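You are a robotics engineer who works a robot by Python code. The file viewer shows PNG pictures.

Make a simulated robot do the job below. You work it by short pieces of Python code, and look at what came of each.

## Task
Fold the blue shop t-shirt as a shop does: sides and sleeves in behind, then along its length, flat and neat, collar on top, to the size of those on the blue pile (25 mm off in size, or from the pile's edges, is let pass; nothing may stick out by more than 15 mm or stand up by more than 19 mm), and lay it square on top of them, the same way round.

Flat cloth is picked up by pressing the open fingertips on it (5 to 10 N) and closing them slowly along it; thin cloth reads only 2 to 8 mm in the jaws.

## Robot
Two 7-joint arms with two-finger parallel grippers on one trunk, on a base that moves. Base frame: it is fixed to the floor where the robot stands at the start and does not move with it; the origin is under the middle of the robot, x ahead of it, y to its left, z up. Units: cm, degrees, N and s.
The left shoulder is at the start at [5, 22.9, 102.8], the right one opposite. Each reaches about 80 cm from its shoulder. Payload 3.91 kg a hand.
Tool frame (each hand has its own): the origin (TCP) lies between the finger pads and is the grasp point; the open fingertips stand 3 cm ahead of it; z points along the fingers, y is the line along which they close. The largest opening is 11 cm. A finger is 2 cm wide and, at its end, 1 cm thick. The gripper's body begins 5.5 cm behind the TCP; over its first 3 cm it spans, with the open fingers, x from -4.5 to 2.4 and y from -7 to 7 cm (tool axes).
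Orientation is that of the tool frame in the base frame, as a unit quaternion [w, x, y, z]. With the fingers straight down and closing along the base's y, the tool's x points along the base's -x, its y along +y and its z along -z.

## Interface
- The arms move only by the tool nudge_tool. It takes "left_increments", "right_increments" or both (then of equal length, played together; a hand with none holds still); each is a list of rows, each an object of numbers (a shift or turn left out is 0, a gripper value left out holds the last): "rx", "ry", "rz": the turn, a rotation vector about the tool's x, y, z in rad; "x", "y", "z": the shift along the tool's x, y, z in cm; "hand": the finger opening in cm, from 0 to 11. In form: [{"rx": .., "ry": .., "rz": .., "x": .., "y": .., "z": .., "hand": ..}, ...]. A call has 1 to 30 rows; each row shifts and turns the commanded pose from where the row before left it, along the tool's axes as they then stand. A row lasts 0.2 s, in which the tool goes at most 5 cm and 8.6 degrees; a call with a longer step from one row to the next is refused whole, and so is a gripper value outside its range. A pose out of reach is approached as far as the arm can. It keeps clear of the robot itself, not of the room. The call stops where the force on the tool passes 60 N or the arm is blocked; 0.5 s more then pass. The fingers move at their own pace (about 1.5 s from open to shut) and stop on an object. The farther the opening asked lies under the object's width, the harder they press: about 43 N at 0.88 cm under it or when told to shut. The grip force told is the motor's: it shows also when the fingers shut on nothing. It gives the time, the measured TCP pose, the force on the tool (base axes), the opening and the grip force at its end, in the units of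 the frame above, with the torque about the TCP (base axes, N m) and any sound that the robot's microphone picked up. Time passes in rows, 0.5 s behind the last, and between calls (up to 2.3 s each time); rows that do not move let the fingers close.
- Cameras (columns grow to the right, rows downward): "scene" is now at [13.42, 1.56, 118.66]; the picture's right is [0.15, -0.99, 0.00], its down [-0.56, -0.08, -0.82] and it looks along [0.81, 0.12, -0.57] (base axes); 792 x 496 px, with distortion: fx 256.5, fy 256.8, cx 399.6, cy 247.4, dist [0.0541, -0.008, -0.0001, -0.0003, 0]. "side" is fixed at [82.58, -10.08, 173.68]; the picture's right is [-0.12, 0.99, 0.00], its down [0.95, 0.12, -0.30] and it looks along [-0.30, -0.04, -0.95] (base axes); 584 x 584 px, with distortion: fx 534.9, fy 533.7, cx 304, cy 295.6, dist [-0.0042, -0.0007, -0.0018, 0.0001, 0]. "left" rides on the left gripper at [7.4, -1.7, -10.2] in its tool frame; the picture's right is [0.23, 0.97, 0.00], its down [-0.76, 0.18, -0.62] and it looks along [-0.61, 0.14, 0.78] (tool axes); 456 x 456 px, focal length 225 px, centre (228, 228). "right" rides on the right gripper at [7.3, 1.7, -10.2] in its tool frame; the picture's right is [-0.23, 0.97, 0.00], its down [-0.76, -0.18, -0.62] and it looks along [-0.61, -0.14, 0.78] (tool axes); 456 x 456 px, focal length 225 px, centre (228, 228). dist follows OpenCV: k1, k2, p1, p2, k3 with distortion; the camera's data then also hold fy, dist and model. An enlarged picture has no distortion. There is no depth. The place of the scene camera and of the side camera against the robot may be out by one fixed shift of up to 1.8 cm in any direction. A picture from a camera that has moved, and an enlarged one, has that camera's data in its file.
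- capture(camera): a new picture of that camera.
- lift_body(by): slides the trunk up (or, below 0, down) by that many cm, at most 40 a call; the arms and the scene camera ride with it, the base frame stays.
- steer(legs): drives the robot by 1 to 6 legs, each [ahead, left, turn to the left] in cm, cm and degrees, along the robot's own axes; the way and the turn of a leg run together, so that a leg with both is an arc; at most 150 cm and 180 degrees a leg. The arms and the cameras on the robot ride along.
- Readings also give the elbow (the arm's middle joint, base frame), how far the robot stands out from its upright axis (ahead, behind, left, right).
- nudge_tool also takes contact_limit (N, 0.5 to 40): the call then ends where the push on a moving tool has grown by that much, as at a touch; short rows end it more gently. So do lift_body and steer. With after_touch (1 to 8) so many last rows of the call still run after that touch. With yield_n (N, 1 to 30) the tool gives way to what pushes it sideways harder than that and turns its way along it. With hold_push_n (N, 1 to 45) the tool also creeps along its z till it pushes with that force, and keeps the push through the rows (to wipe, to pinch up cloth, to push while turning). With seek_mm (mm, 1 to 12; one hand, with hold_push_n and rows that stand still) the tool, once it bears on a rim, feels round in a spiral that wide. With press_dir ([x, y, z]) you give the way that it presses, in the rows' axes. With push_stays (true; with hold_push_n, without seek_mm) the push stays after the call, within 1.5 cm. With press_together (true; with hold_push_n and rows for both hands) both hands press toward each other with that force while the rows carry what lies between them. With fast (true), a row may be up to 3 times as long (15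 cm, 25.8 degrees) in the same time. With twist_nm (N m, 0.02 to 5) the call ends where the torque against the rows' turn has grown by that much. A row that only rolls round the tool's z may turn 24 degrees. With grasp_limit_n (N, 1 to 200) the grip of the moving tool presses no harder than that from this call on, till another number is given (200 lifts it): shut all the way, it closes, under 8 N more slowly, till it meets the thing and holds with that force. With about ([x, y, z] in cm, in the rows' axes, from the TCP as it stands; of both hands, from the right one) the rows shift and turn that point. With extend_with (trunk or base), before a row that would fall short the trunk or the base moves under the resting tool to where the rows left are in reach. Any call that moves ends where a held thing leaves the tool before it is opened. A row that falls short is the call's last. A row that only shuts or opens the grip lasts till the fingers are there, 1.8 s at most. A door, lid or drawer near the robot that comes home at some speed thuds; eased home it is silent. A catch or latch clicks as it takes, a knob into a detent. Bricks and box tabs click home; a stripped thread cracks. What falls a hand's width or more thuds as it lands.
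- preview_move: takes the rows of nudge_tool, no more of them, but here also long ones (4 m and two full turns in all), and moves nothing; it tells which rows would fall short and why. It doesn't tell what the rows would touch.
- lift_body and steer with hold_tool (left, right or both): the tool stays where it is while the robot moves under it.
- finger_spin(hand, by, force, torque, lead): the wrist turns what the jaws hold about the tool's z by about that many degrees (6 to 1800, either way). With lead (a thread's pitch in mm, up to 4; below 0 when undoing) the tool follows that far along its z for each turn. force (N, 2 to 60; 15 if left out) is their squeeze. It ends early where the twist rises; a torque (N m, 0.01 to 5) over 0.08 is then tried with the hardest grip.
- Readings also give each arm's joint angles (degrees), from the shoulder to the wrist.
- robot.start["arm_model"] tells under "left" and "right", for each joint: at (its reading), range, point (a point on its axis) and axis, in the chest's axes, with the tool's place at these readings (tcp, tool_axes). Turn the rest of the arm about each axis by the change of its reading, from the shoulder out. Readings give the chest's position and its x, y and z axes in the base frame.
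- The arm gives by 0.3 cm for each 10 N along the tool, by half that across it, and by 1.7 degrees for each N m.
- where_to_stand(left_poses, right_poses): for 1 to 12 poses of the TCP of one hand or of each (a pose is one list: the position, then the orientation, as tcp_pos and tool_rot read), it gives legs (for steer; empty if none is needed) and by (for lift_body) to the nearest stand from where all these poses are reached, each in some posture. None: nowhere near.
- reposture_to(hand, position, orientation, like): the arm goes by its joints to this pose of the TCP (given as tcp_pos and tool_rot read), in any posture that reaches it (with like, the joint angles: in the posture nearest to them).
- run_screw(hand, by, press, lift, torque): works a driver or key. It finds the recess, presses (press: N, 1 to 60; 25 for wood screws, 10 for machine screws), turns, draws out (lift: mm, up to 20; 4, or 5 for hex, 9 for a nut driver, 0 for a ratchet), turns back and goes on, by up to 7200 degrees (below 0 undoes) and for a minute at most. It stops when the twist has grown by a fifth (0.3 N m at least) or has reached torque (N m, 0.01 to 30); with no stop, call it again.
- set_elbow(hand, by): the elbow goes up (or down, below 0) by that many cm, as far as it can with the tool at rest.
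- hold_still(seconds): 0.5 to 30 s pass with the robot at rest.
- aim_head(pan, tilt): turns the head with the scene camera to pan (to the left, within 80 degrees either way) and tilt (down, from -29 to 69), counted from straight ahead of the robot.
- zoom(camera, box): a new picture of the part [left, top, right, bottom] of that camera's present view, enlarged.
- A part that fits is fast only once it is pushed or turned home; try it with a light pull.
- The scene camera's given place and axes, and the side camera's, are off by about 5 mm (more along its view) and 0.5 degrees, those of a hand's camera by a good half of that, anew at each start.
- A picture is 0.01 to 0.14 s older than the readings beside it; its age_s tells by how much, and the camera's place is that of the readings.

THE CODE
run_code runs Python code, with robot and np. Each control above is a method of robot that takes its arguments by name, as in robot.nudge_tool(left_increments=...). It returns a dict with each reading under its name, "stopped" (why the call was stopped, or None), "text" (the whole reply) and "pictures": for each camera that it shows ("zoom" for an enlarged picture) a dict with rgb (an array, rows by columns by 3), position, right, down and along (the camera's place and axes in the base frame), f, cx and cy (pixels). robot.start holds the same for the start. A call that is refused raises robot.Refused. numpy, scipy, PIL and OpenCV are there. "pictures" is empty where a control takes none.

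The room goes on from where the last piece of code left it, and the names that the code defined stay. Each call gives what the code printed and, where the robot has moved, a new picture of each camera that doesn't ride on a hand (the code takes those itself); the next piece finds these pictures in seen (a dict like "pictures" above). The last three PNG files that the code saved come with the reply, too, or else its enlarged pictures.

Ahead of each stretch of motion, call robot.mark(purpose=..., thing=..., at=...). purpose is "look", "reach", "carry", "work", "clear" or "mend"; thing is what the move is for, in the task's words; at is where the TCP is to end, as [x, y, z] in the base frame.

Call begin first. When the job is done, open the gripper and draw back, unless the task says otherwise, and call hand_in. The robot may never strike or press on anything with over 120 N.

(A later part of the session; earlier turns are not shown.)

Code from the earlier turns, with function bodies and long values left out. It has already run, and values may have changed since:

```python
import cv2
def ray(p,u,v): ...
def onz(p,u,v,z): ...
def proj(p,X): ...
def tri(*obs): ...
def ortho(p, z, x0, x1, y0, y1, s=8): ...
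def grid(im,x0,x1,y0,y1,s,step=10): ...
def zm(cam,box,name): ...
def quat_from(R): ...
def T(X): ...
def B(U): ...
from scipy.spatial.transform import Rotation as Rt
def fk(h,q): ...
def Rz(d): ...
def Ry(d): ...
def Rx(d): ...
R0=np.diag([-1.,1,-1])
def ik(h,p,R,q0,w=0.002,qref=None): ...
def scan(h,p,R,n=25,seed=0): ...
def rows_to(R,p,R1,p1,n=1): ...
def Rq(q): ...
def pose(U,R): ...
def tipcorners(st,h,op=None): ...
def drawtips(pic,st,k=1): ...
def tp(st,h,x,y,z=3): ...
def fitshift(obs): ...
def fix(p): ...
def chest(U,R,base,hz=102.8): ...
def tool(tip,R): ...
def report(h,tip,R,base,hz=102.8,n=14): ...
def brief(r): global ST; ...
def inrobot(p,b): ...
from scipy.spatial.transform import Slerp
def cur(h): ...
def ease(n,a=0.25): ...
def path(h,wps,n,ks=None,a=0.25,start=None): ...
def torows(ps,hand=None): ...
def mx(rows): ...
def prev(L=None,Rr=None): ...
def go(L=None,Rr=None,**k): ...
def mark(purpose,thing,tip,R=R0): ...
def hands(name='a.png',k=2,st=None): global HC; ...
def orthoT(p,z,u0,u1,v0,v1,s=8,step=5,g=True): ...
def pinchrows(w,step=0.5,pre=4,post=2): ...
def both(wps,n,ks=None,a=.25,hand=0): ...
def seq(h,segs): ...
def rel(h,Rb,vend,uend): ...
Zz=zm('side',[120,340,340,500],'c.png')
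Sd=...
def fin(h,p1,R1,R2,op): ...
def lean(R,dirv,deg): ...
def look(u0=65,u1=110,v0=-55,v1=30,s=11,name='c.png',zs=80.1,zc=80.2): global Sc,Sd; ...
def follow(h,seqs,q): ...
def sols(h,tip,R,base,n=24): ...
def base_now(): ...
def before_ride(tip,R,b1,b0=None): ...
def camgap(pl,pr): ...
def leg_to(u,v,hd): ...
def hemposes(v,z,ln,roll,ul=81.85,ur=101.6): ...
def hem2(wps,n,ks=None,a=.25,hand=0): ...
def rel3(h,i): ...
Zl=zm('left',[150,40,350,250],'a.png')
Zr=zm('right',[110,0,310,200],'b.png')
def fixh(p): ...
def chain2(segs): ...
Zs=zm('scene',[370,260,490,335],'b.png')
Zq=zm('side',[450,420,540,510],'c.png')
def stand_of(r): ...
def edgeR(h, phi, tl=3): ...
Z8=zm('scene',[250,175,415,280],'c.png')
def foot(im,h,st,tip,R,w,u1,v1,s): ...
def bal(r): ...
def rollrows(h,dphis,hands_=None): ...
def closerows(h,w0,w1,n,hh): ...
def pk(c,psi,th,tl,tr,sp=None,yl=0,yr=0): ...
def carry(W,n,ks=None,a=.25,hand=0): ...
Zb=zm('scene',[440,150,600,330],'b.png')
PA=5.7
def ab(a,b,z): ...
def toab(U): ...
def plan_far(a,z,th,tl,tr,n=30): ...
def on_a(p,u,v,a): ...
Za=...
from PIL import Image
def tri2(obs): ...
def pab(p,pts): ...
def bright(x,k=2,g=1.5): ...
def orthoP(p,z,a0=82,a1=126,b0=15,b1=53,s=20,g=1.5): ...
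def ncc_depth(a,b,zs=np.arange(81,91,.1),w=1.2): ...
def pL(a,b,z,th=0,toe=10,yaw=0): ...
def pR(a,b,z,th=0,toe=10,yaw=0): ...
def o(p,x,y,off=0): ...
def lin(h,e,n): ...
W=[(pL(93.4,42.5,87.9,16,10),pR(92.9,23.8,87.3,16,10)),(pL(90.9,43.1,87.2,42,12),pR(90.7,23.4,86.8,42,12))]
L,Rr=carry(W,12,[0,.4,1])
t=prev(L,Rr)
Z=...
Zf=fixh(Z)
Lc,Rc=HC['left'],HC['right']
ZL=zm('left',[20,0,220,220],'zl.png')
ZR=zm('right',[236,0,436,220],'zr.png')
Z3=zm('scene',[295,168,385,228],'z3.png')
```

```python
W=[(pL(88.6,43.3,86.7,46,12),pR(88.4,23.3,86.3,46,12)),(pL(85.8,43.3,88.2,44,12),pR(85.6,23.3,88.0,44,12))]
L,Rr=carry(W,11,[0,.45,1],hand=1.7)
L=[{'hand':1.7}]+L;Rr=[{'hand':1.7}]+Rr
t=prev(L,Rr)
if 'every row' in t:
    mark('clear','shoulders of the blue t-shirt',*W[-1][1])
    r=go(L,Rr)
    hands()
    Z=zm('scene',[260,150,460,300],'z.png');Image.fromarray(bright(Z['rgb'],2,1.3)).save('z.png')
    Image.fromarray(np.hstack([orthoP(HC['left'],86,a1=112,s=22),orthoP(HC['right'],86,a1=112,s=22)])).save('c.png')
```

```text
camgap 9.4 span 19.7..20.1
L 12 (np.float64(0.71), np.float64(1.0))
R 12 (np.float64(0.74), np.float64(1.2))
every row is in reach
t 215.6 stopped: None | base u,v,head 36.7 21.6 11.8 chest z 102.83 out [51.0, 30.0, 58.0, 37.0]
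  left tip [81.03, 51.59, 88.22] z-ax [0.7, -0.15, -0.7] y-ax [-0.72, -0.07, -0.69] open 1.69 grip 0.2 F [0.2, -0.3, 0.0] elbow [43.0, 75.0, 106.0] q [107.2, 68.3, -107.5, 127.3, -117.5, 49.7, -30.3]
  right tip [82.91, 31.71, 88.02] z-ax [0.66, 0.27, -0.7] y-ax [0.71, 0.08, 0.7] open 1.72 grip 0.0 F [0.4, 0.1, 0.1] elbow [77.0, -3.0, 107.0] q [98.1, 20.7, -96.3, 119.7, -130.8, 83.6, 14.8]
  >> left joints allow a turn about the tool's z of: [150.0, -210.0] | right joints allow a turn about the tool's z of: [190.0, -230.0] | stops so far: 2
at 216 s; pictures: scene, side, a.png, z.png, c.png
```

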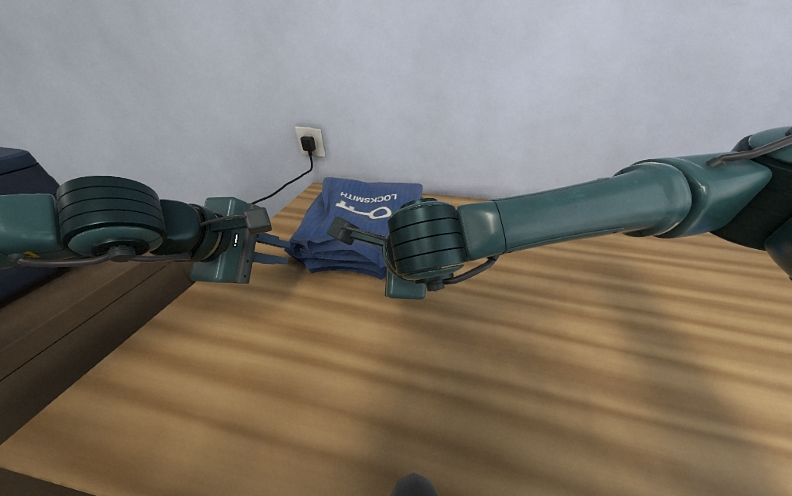

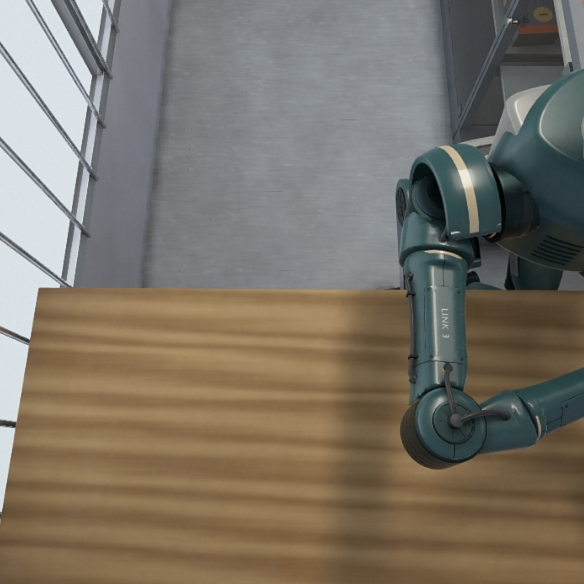

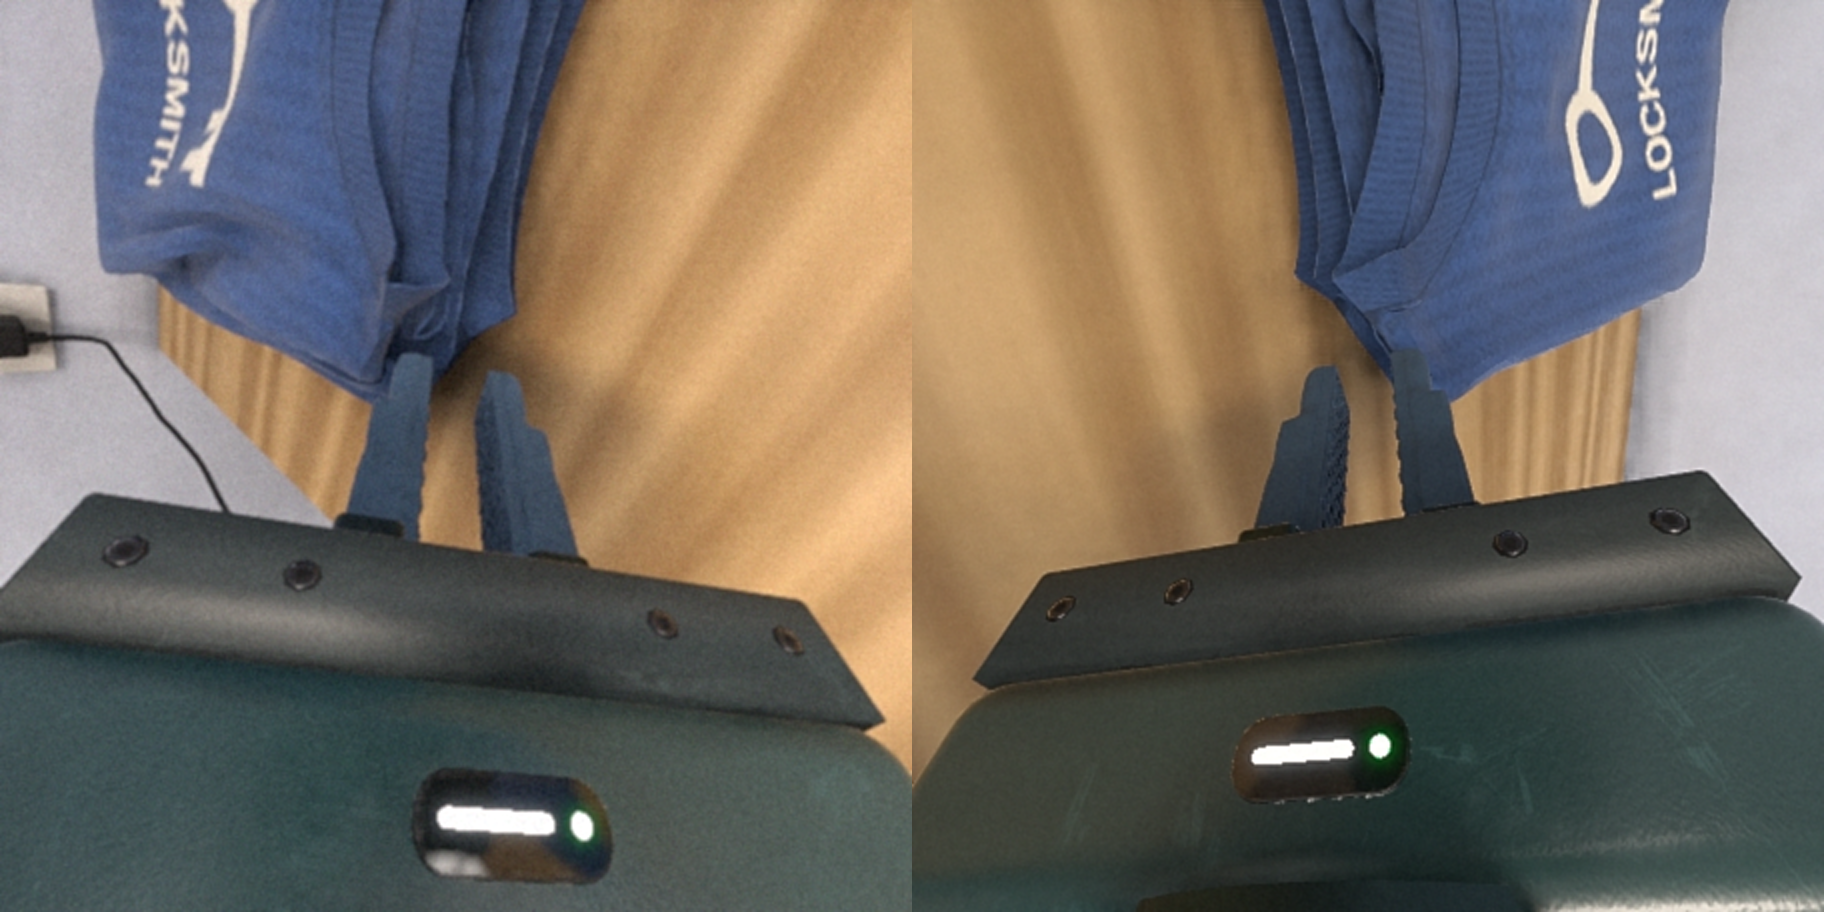

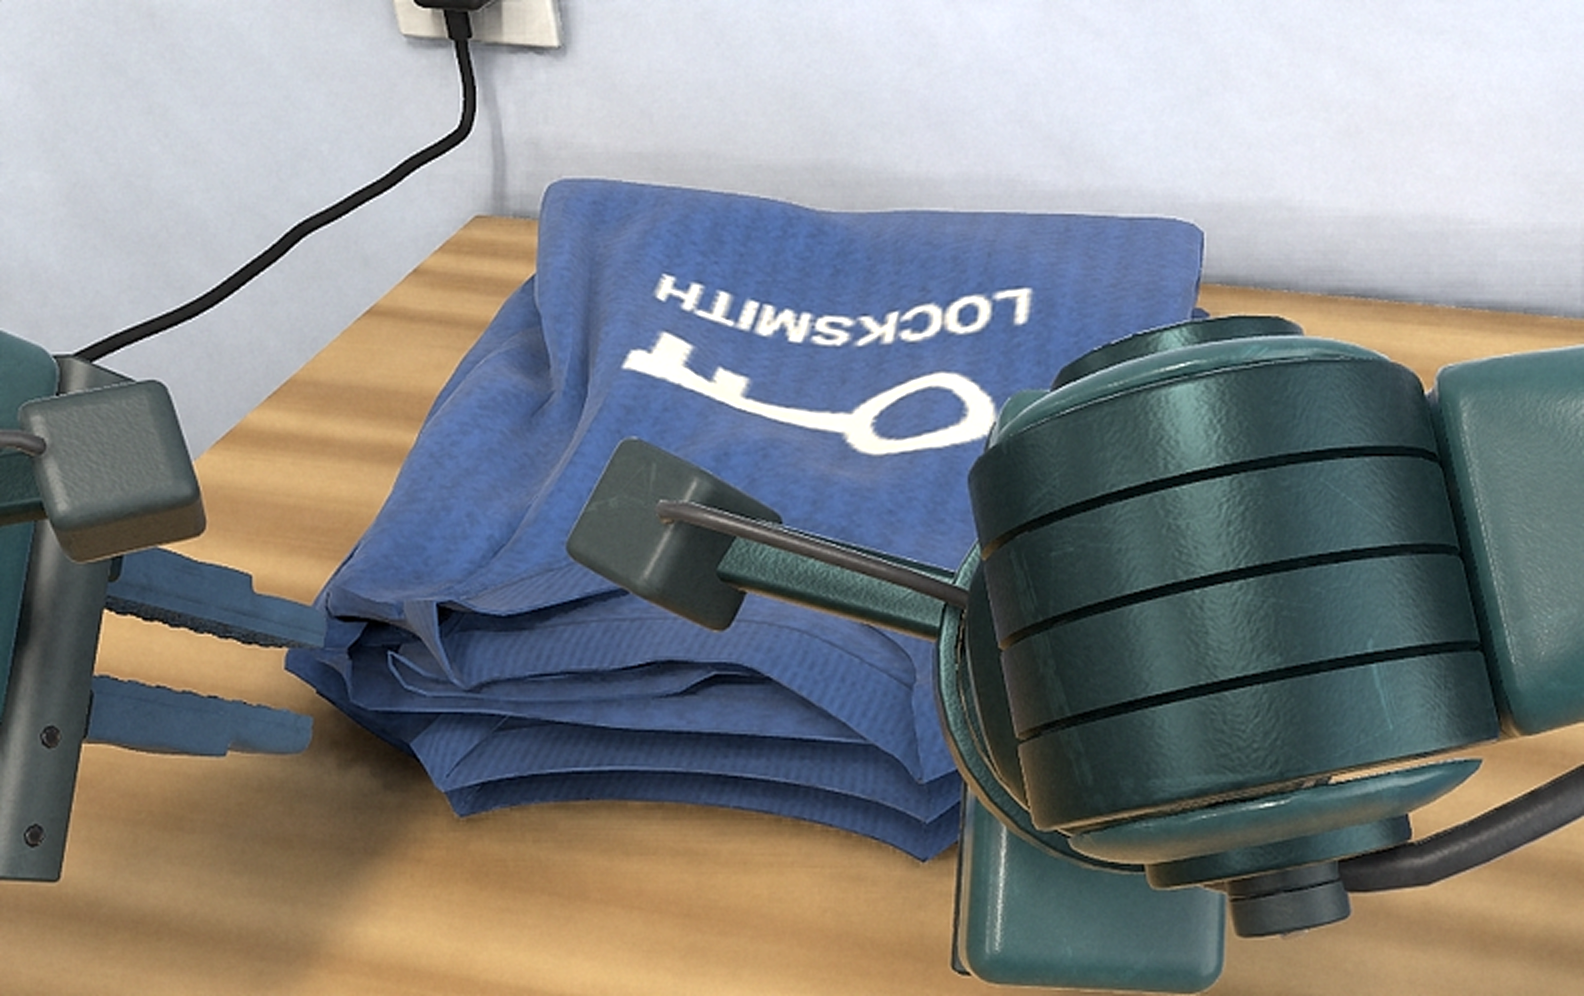

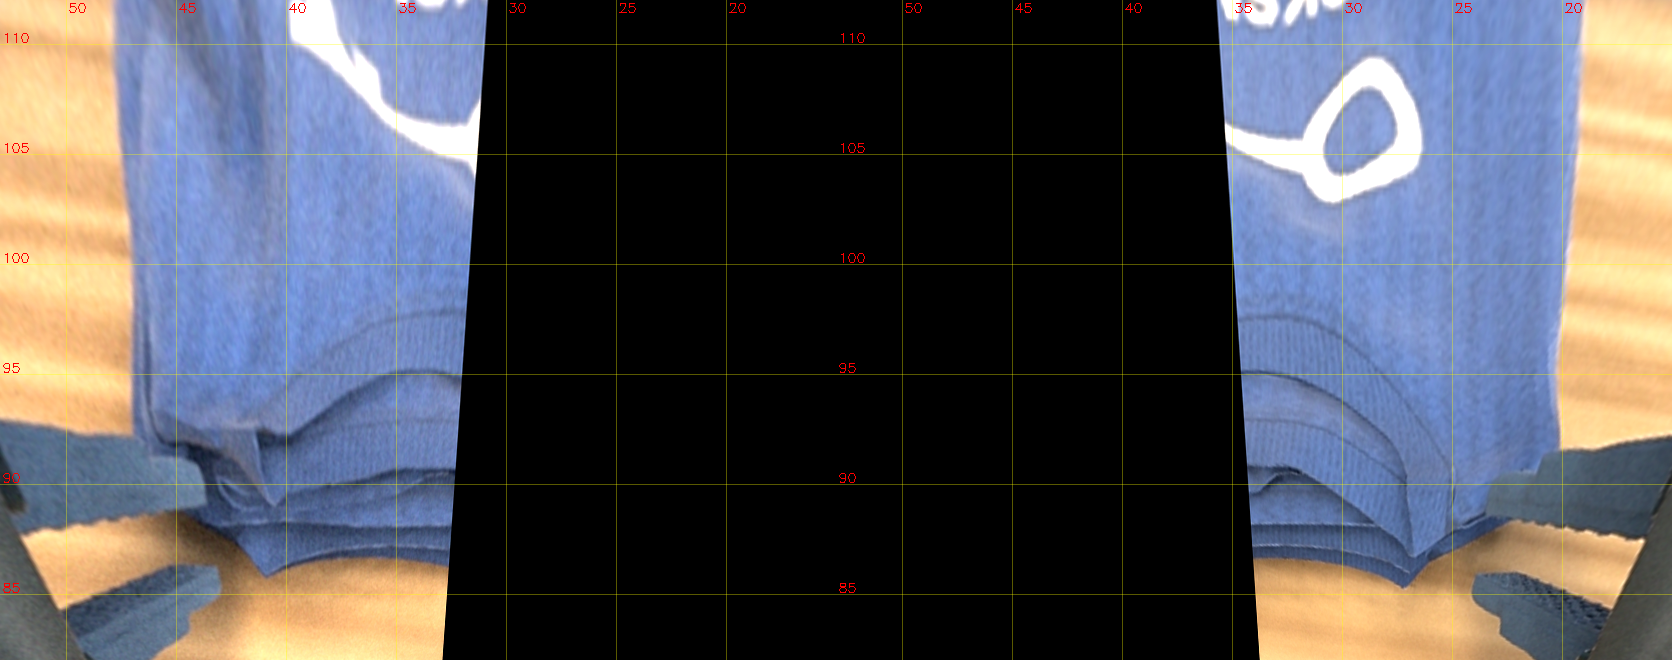

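```python
Zf=fixh(Z);Lc,Rc=HC['left'],HC['right']
print('farL',tri2([o(Zf,545,186),o(Lc,101,266)]))
print('farR',tri2([o(Zf,1195,224),o(Rc,1702,270,912)]))
print('H near',tri2([o(Zf,656,298),o(Lc,163,187)]),'H far',tri2([o(Zf,664,275),o(Lc,147,185)]))
print('L',tri2([o(Zf,1027,322),o(Rc,1654,199,912)]))
print('key',tri2([o(Zf,624,369),o(Lc,202,187)]))
for k,v in list(globals().items()):
    if isinstance(v,dict) and 'rgb' in v: print(k,v['rgb'].shape,np.round(T(v['position']),1),end=' | ')
    elif isinstance(v,dict) and any(isinstance(x,dict) and 'rgb' in x for x in v.values()): print(k,list(v.keys()),end=' | ')
import os;print(sorted(os.listdir('.')))
```

```text
farL ([112.2, 45.4, 91.0], [0.06, 0.06])
farR ([116.9, 20.3, 88.5], [0.0, 0.0])
H near ([108.1, 40.1, 88.7], [0.18, 0.18]) H far ([109.6, 40.2, 89.0], [0.22, 0.22])
L ([107.7, 26.0, 88.5], [0.04, 0.04])
key ([102.4, 39.6, 89.0], [0.26, 0.26])
seen ['scene', 'side'] | P0 ['left', 'right', 'scene', 'side'] | Z1 (498, 792, 3) [ 13.5   0.  118.7] | Z2 (498, 792, 3) [ 49.5  24.1 118. ] | S (584, 584, 3) [ 80.9 -19.5 173.7] | C (496, 792, 3) [ 13.5   0.  118.7] | Za (498, 792, 3) [ 49.5  24.1 118. ] | Zb (498, 792, 3) [ 49.   18.3 118.1] | Zc (584, 584, 3) [ 80.9 -19.5 173.7] | Zr (456, 456, 3) [ 90.9   8.4 102.1] | Zs (498, 792, 3) [ 50.5   4.2 118. ] | H1 (496, 792, 3) [  6.8   9.5 118.6] | Z3 (498, 792, 3) [ 49.5  24.1 118.1] | Zs1 (584, 584, 3) [ 80.9 -19.5 173.7] | Zs2 (584, 584, 3) [ 80.9 -19.5 173.7] | Z4 (498, 792, 3) [ 27.8 -13.2 118. ] | Z5 (498, 792, 3) [ 27.8 -13.2 118. ] | Z6 (584, 584, 3) [ 80.9 -19.5 173.7] | S0 (584, 584, 3) [ 80.5 -19.8 172.9] | S1 (584, 584, 3) [ 64.7 -13.9 172.9] | HC ['left', 'right'] | Zx (498, 792, 3) [ 46.6 -13.3 118. ] | Sd (584, 584, 3) [ 80.5 -19.4 172.9] | Z7 (456, 456, 3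) [ 72.1  10.7 121.2] | Sc (496, 792, 3) [ 49.2  24.1 117.8] | Zy (498, 792, 3) [ 35.3 -13.2 118. ] | Zz (584, 584, 3) [ 80.9 -19.5 173.7] | Zl (456, 456, 3) [ 82.8  10.3 107. ] | Zq (584, 584, 3) [ 80.9 -19.5 173.7] | Z8 (498, 792, 3) [ 49.   18.3 118. ] | Z (498, 792, 3) [ 49.5  24.1 118.1] | Zf (498, 792, 3) [ 49.2  24.1 117.9] | Lc (456, 456, 3) [72.8 46.6 99.8] | Rc (456, 456, 3) [73.7 35.4 99.5] | ZL (456, 456, 3) [78.3 46.9 99.1] | ZR (456, 456, 3) [79.1 35.9 98.6] | Z3f (498, 792, 3) [ 49.2  24.1 117.9] | Zref (498, 792, 3) [ 49.5  24.1 118. ] | ZL0 (456, 456, 3) [72.8 45.7 99.6] | ZR0 (456, 456, 3) [73.7 34.8 99.6] | Z3f0 (498, 792, 3) [ 49.2  24.1 117.9] | ['.link', '.mark', '.new', '.shown', 'a.png', 'b.png', 'c.png', 'now.json', 'p0_left.png', 'p0_right.png', 'p0_scene.png', 'p0_side.png', 'pics', 'printed.txt', 's.png', 'z.png', 'z0.png', 'z1.png', 'z2.png', 'z3.png', 'zl.png', 'zr.png']
at 216 s; pictures: none, as the robot has not moved
```

```python
ims=[cv2.resize(v['rgb'],(600,400)) for v in (Z8,Zb,Zs,Zr,Zl,Zq,Zz,Sd,Za)]
Image.fromarray(np.vstack([np.hstack(ims[i:i+3]) for i in (0,3,6)])).save('c.png')
```

```text
at 216 s; pictures: c.png
```

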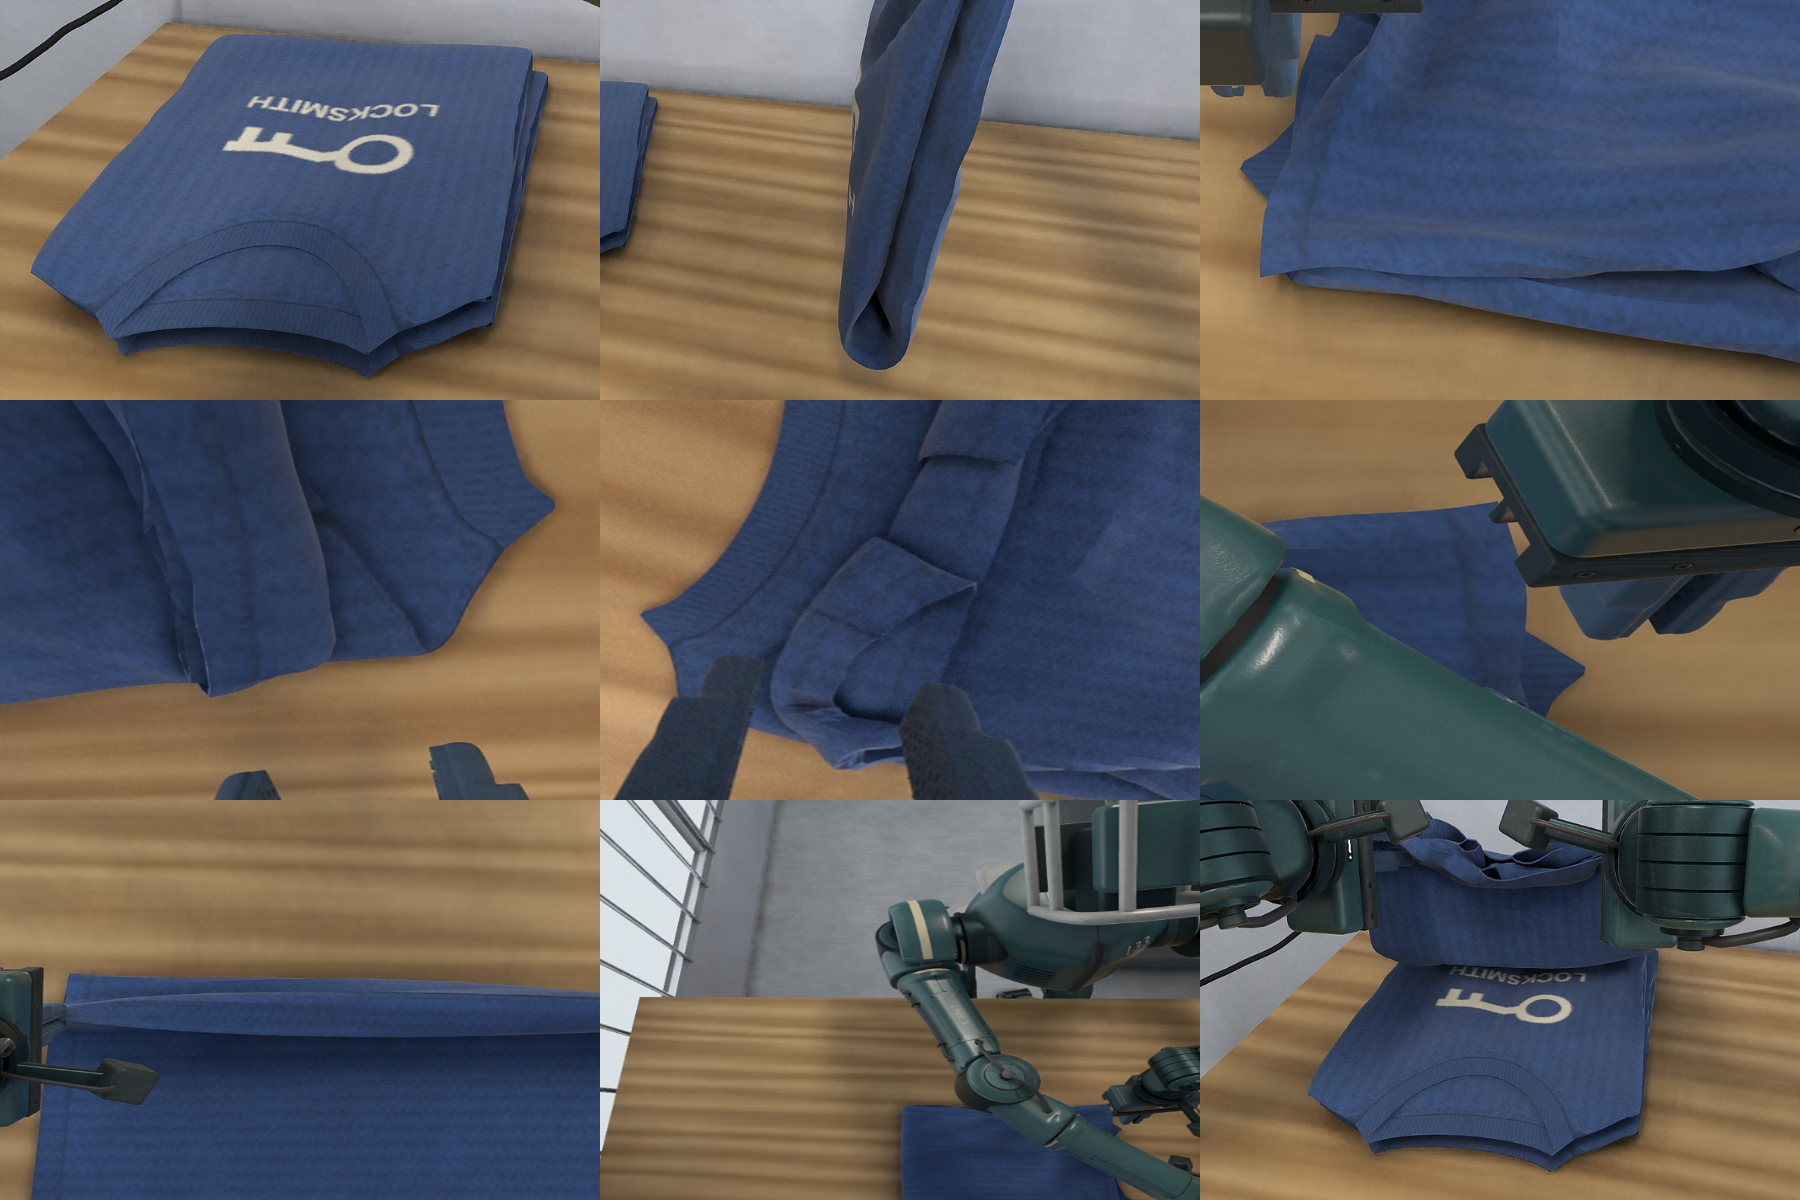

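```python
def pT(a,b,z,th,yaw): return (ab(a,b,z),Rz(PA+yaw)@Ry(-th)@Rz(180)@R0)
for th in (48,55,62):
    W=[(pT(116,42.5,95,th,-8),pT(116,25.5,94,th,16)),(pT(119.5,42.5,86.3,th,-8),pT(119.5,25.5,86.3,th,16))]
    L=seq('left',[([W[0][0]],18,6,None,.25),([W[1][0]],8,6,None,.25)]);Rr=seq('right',[([W[0][1]],18,6,None,.25),([W[1][1]],8,6,None,.25)])
    print(th);prev(L,Rr)
```

```text
48
L 26 (np.float64(2.29), np.float64(6.2))
R 26 (np.float64(2.29), np.float64(5.8))
left hand would fall short: row 24, 25 (row 24: joint 4 at its end (1 is at the shoulder); short by 1.2 cm and 0.0 degrees; no clear posture reaches the last pose from here; it does with the base 10.0 cm ahead and 0.0 to the left; with extend_with the robot looks for a place from which the rows are in reach)
right hand would fall short: row 22, 23, 24, 25 (row 22: joint 4 at its end (1 is at the shoulder); short by 1.4 cm and 0.0 degrees; no clear posture reaches the last pose from here; it does with the base 10.0 cm ahead and 0.0 to the left; with extend_with the robot looks for a place from which the rows are in reach)
55
L 26 (np.float64(2.27), np.float64(6.3))
R 26 (np.float64(2.27), np.float64(5.9))
right hand would fall short: row 25 (row 25: joint 4 at its end (1 is at the shoulder); short by 0.9 cm and 0.0 degrees; no clear posture reaches the last pose from here; it does with the base 10.0 cm ahead and 0.0 to the left; with extend_with the robot looks for a place from which the rows are in reach)
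62
L 26 (np.float64(2.25), np.float64(6.3))
R 26 (np.float64(2.25), np.float64(5.9))
every row is in reach
at 216 s; pictures: scene, side
```

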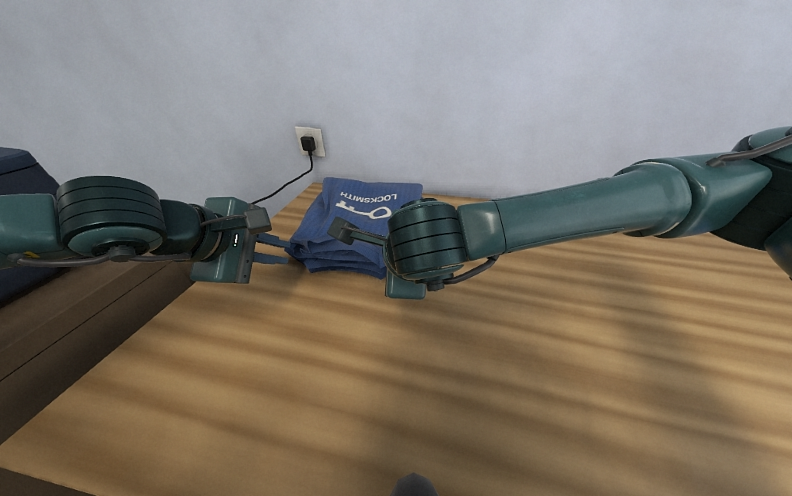

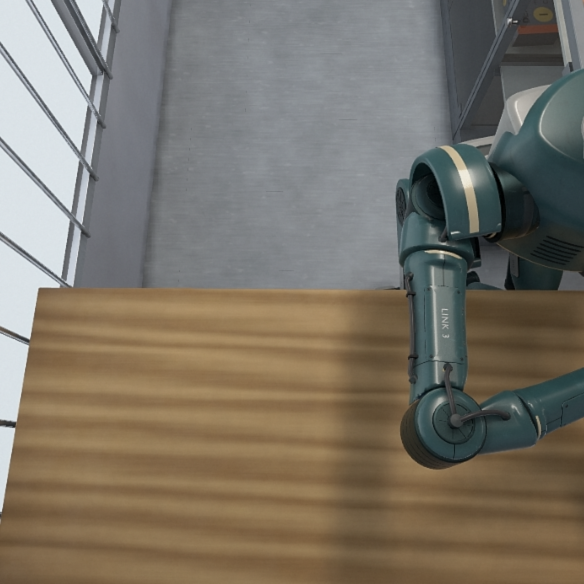

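```python
hl=pT(114,42.5,95.5,55,-8);hr=pT(116,25.5,93.5,55,16)
def mid(h,e,f,pos):
    R=Slerp([0,1],Rt.from_matrix([cur(h)[1],e[1]]))(f).as_matrix();return (pos,R)
L=torows(path('left',[mid('left',hl,.33,ab(92,43.3,94.3)),hl],19,[0,.33,1]),6)
Rr=torows(path('right',[mid('right',hr,.33,ab(92,23.6,93.3)),hr],19,[0,.33,1]),6)
t=prev(L,Rr)
if 'every row' in t:
    mark('reach','far fold of the blue t-shirt, to press it flat',*hr)
    r=go(L,Rr)
    hands()
    Z=zm('scene',[260,150,460,300],'z.png');Image.fromarray(bright(Z['rgb'],2,1.3)).save('z.png')
    Image.fromarray(np.hstack([orthoP(HC['left'],86,a0=98,a1=128,s=22),orthoP(HC['right'],86,a0=98,a1=128,s=22)])).save('c.png')
```

```text
L 19 (np.float64(2.52), np.float64(5.9))
R 19 (np.float64(2.78), np.float64(5.6))
every row is in reach
t 219.8 stopped: None | base u,v,head 36.7 21.6 11.8 chest z 102.74 out [79.0, 30.0, 41.0, 30.0]
  left tip [109.22, 53.69, 95.49] z-ax [0.82, -0.03, -0.58] y-ax [-0.04, -1.0, -0.0] open 6.03 grip 0.0 F [0.3, -0.3, 0.3] elbow [62.0, 62.0, 106.0] q [96.9, 25.9, -92.8, 56.6, -105.6, 41.7, 25.3]
  right tip [112.84, 36.8, 93.48] z-ax [0.76, 0.3, -0.58] y-ax [0.37, -0.93, -0.0] open 6.03 grip 0.2 F [0.2, -0.6, 0.1] elbow [76.0, 8.0, 102.0] q [88.3, 0.3, -75.8, 41.1, -133.2, 51.5, 39.1]
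  >> left joints allow a turn about the tool's z of: [200.0, -150.0] | right joints allow a turn about the tool's z of: [140.0, -220.0] | stops so far: 2
at 220 s; pictures: scene, side, a.png, z.png, c.png
```

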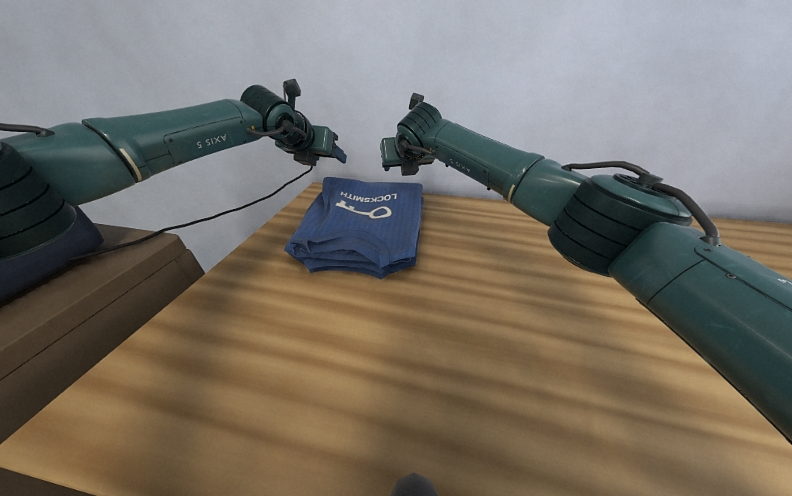

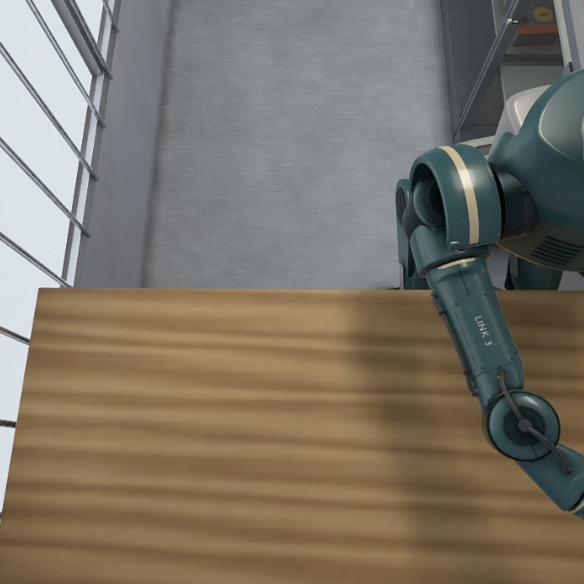

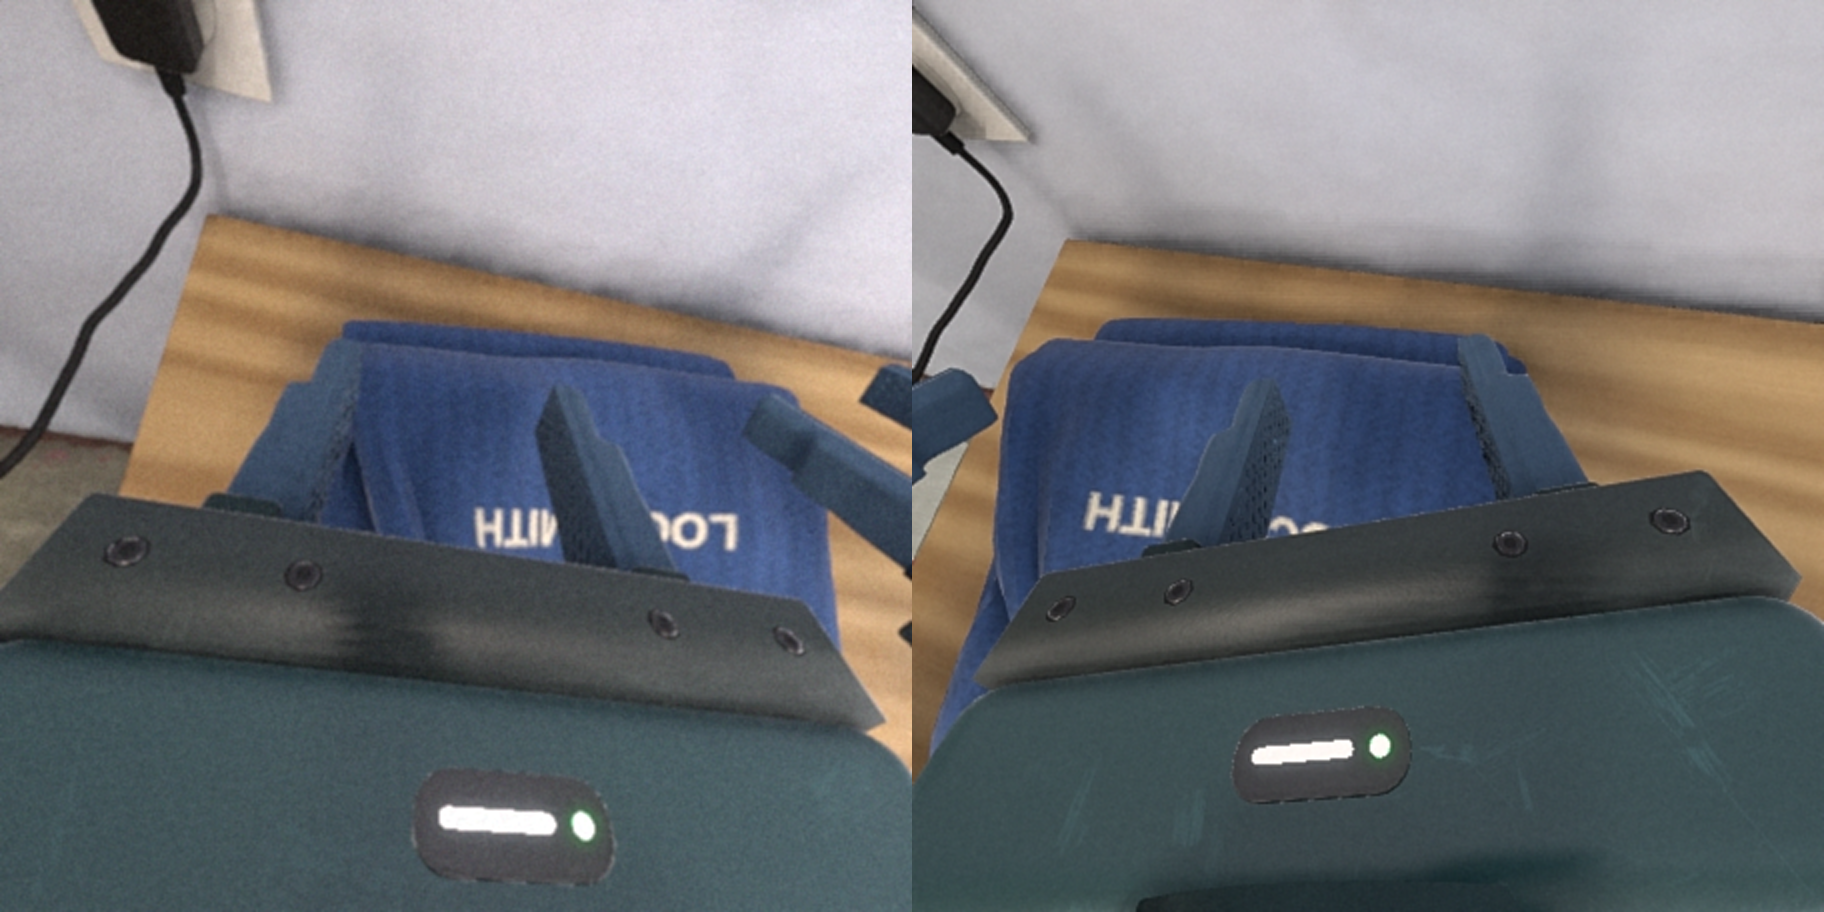

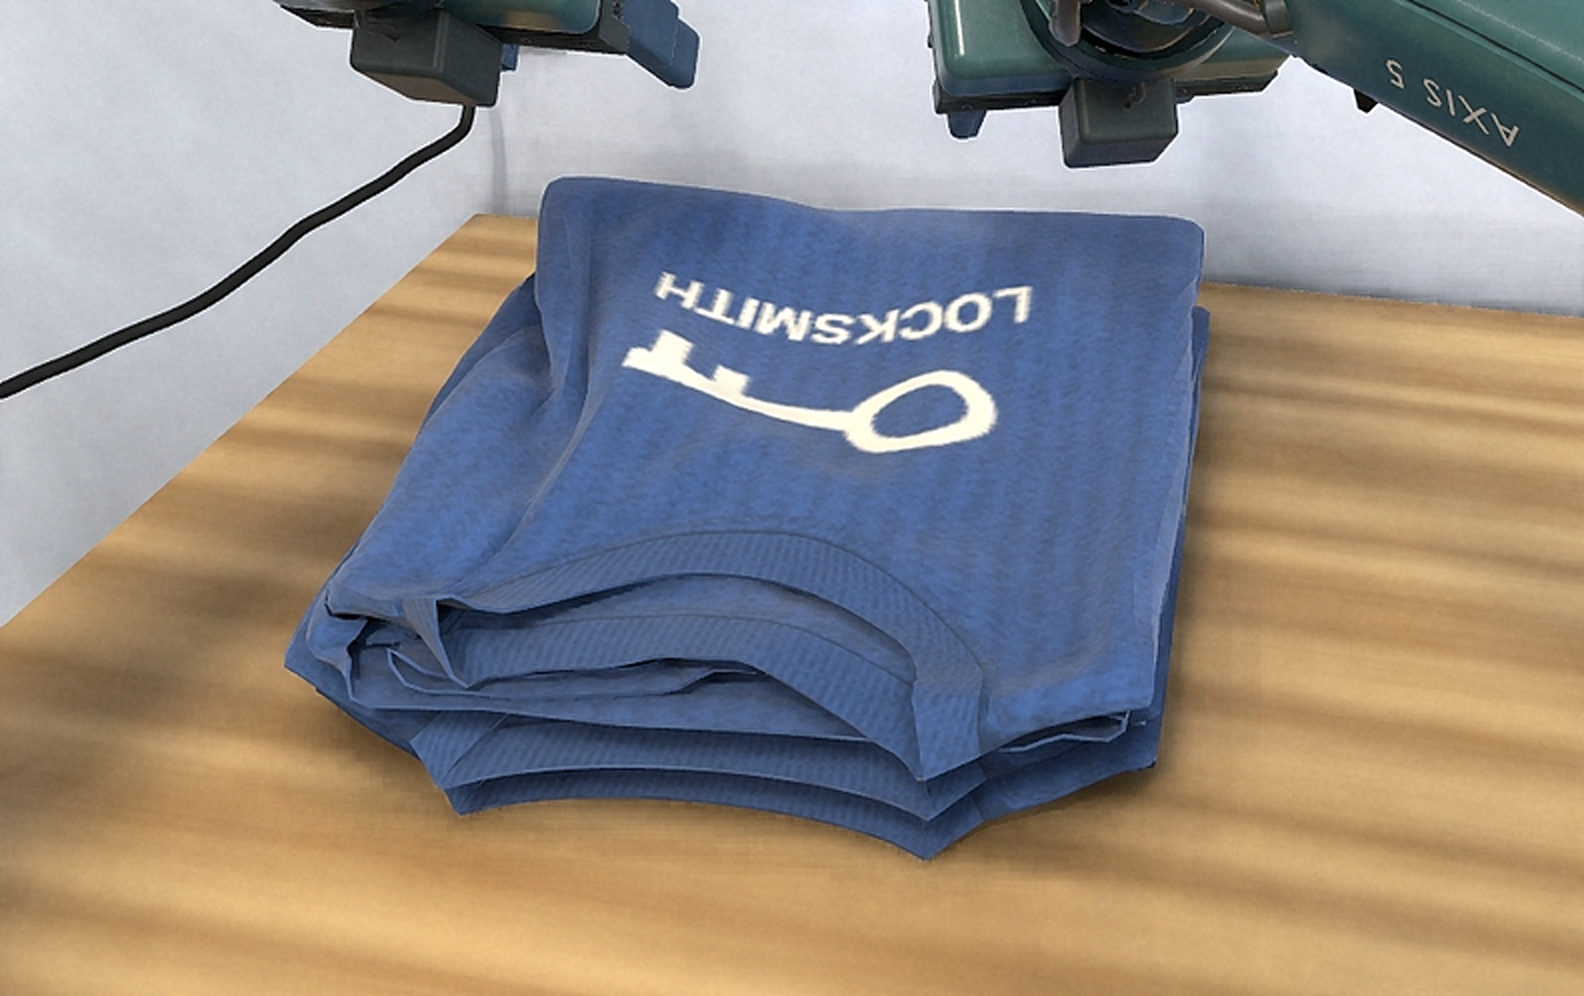

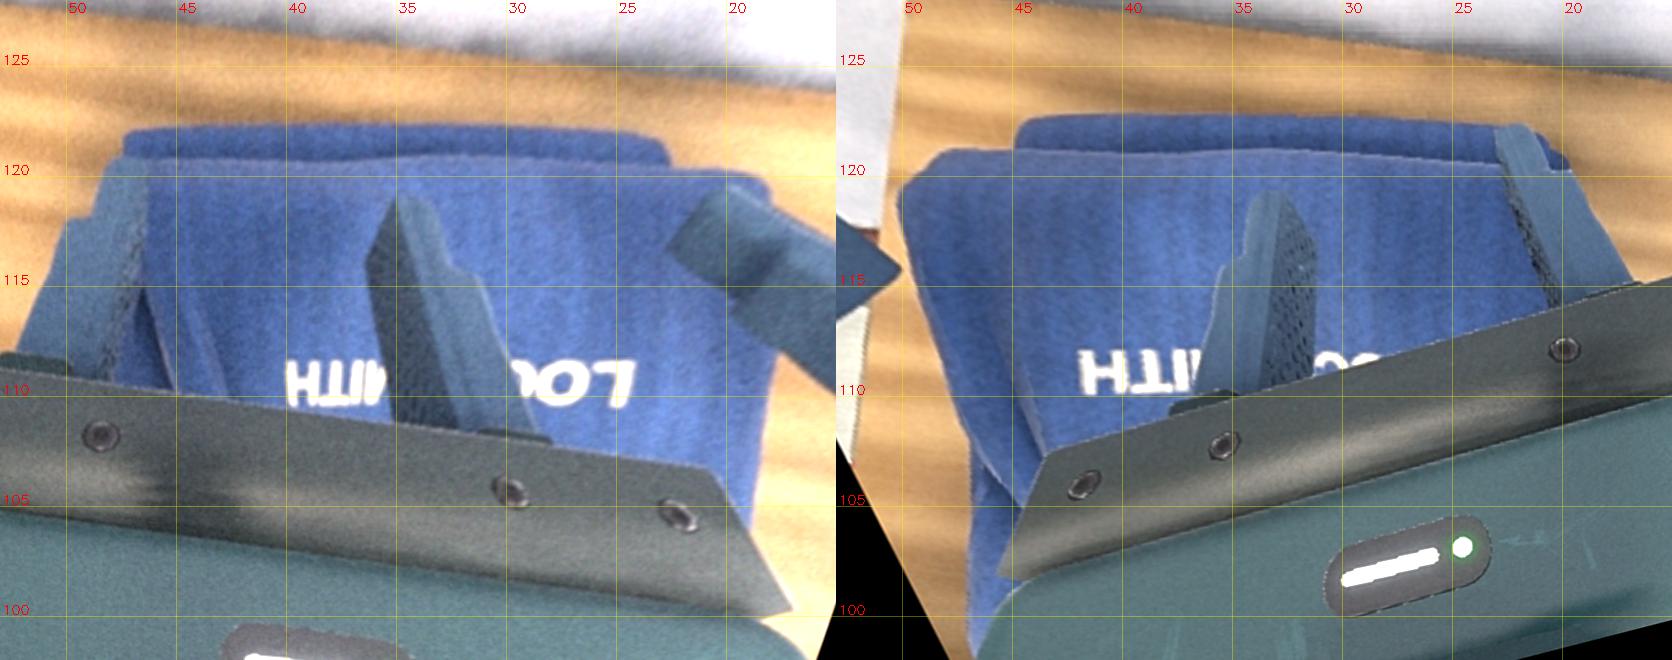

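```python
Zf=fixh(Z);Lc,Rc=HC['left'],HC['right']
print(toab(T(Lc['position'])),toab(T(Rc['position'])))
def tt(n,v): print(n,tri2(v),[tri2([v[i],v[j]])[0] for i,j in ((0,1),(0,2),(1,2))] if len(v)==3 else '')
tt('H far',[o(Lc,476,508),o(Rc,1089,493,912),o(Zf,663,272)])
tt('H near',[o(Lc,476,545),o(Rc,1085,530,912),o(Zf,656,296)])
tt('L far',[o(Lc,737,513),o(Zf,1031,286)])
tt('pile farL',[o(Lc,345,325),o(Rc,1103,325,912)])
tt('pile farR',[o(Lc,728,364),o(Rc,1520,362,912)])
tt('my farL',[o(Rc,1030,357,912),o(Zf,545,183)])
tt('my farR',[o(Lc,793,395),o(Zf,1198,224)])
tt('table corner',[o(Lc,208,214),o(Rc,1067,239,912),o(Zf,473,214)])
ZL=zm('left',[140,130,430,300],'zl.png');ZR=zm('right',[10,130,330,330],'zr.png')
Image.fromarray(np.hstack([bright(ZL['rgb']),bright(ZR['rgb'])])).save('b.png')
```

```text
[107.82  45.31 109.13] [110.14  21.96 107.02]
H far ([111.5, 40.5, 87.8], [0.31, 0.35, 0.34]) [[111.5, 40.3, 87.7], [111.1, 40.6, 88.1], [111.9, 40.9, 87.5]]
H near ([109.7, 40.4, 87.6], [0.25, 0.33, 0.29]) [[109.8, 40.3, 87.4], [109.4, 40.5, 87.9], [110.0, 40.6, 87.4]]
L far ([111.2, 26.2, 88.2], [0.1, 0.1]) 
pile farL ([123.6, 47.5, 83.1], [0.19, 0.19]) 
pile farR ([123.0, 19.6, 82.6], [0.37, 0.37]) 
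my farL ([119.4, 48.1, 87.4], [0.5, 0.5]) 
my farR ([118.7, 20.2, 87.6], [0.02, 0.02]) 
table corner ([134.2, 58.5, 79.2], [0.45, 0.31, 0.57]) [[134.1, 58.1, 79.3], [133.0, 58.1, 80.0], [135.1, 59.4, 78.8]]
at 220 s; pictures: zl.png, zr.png, b.png
```

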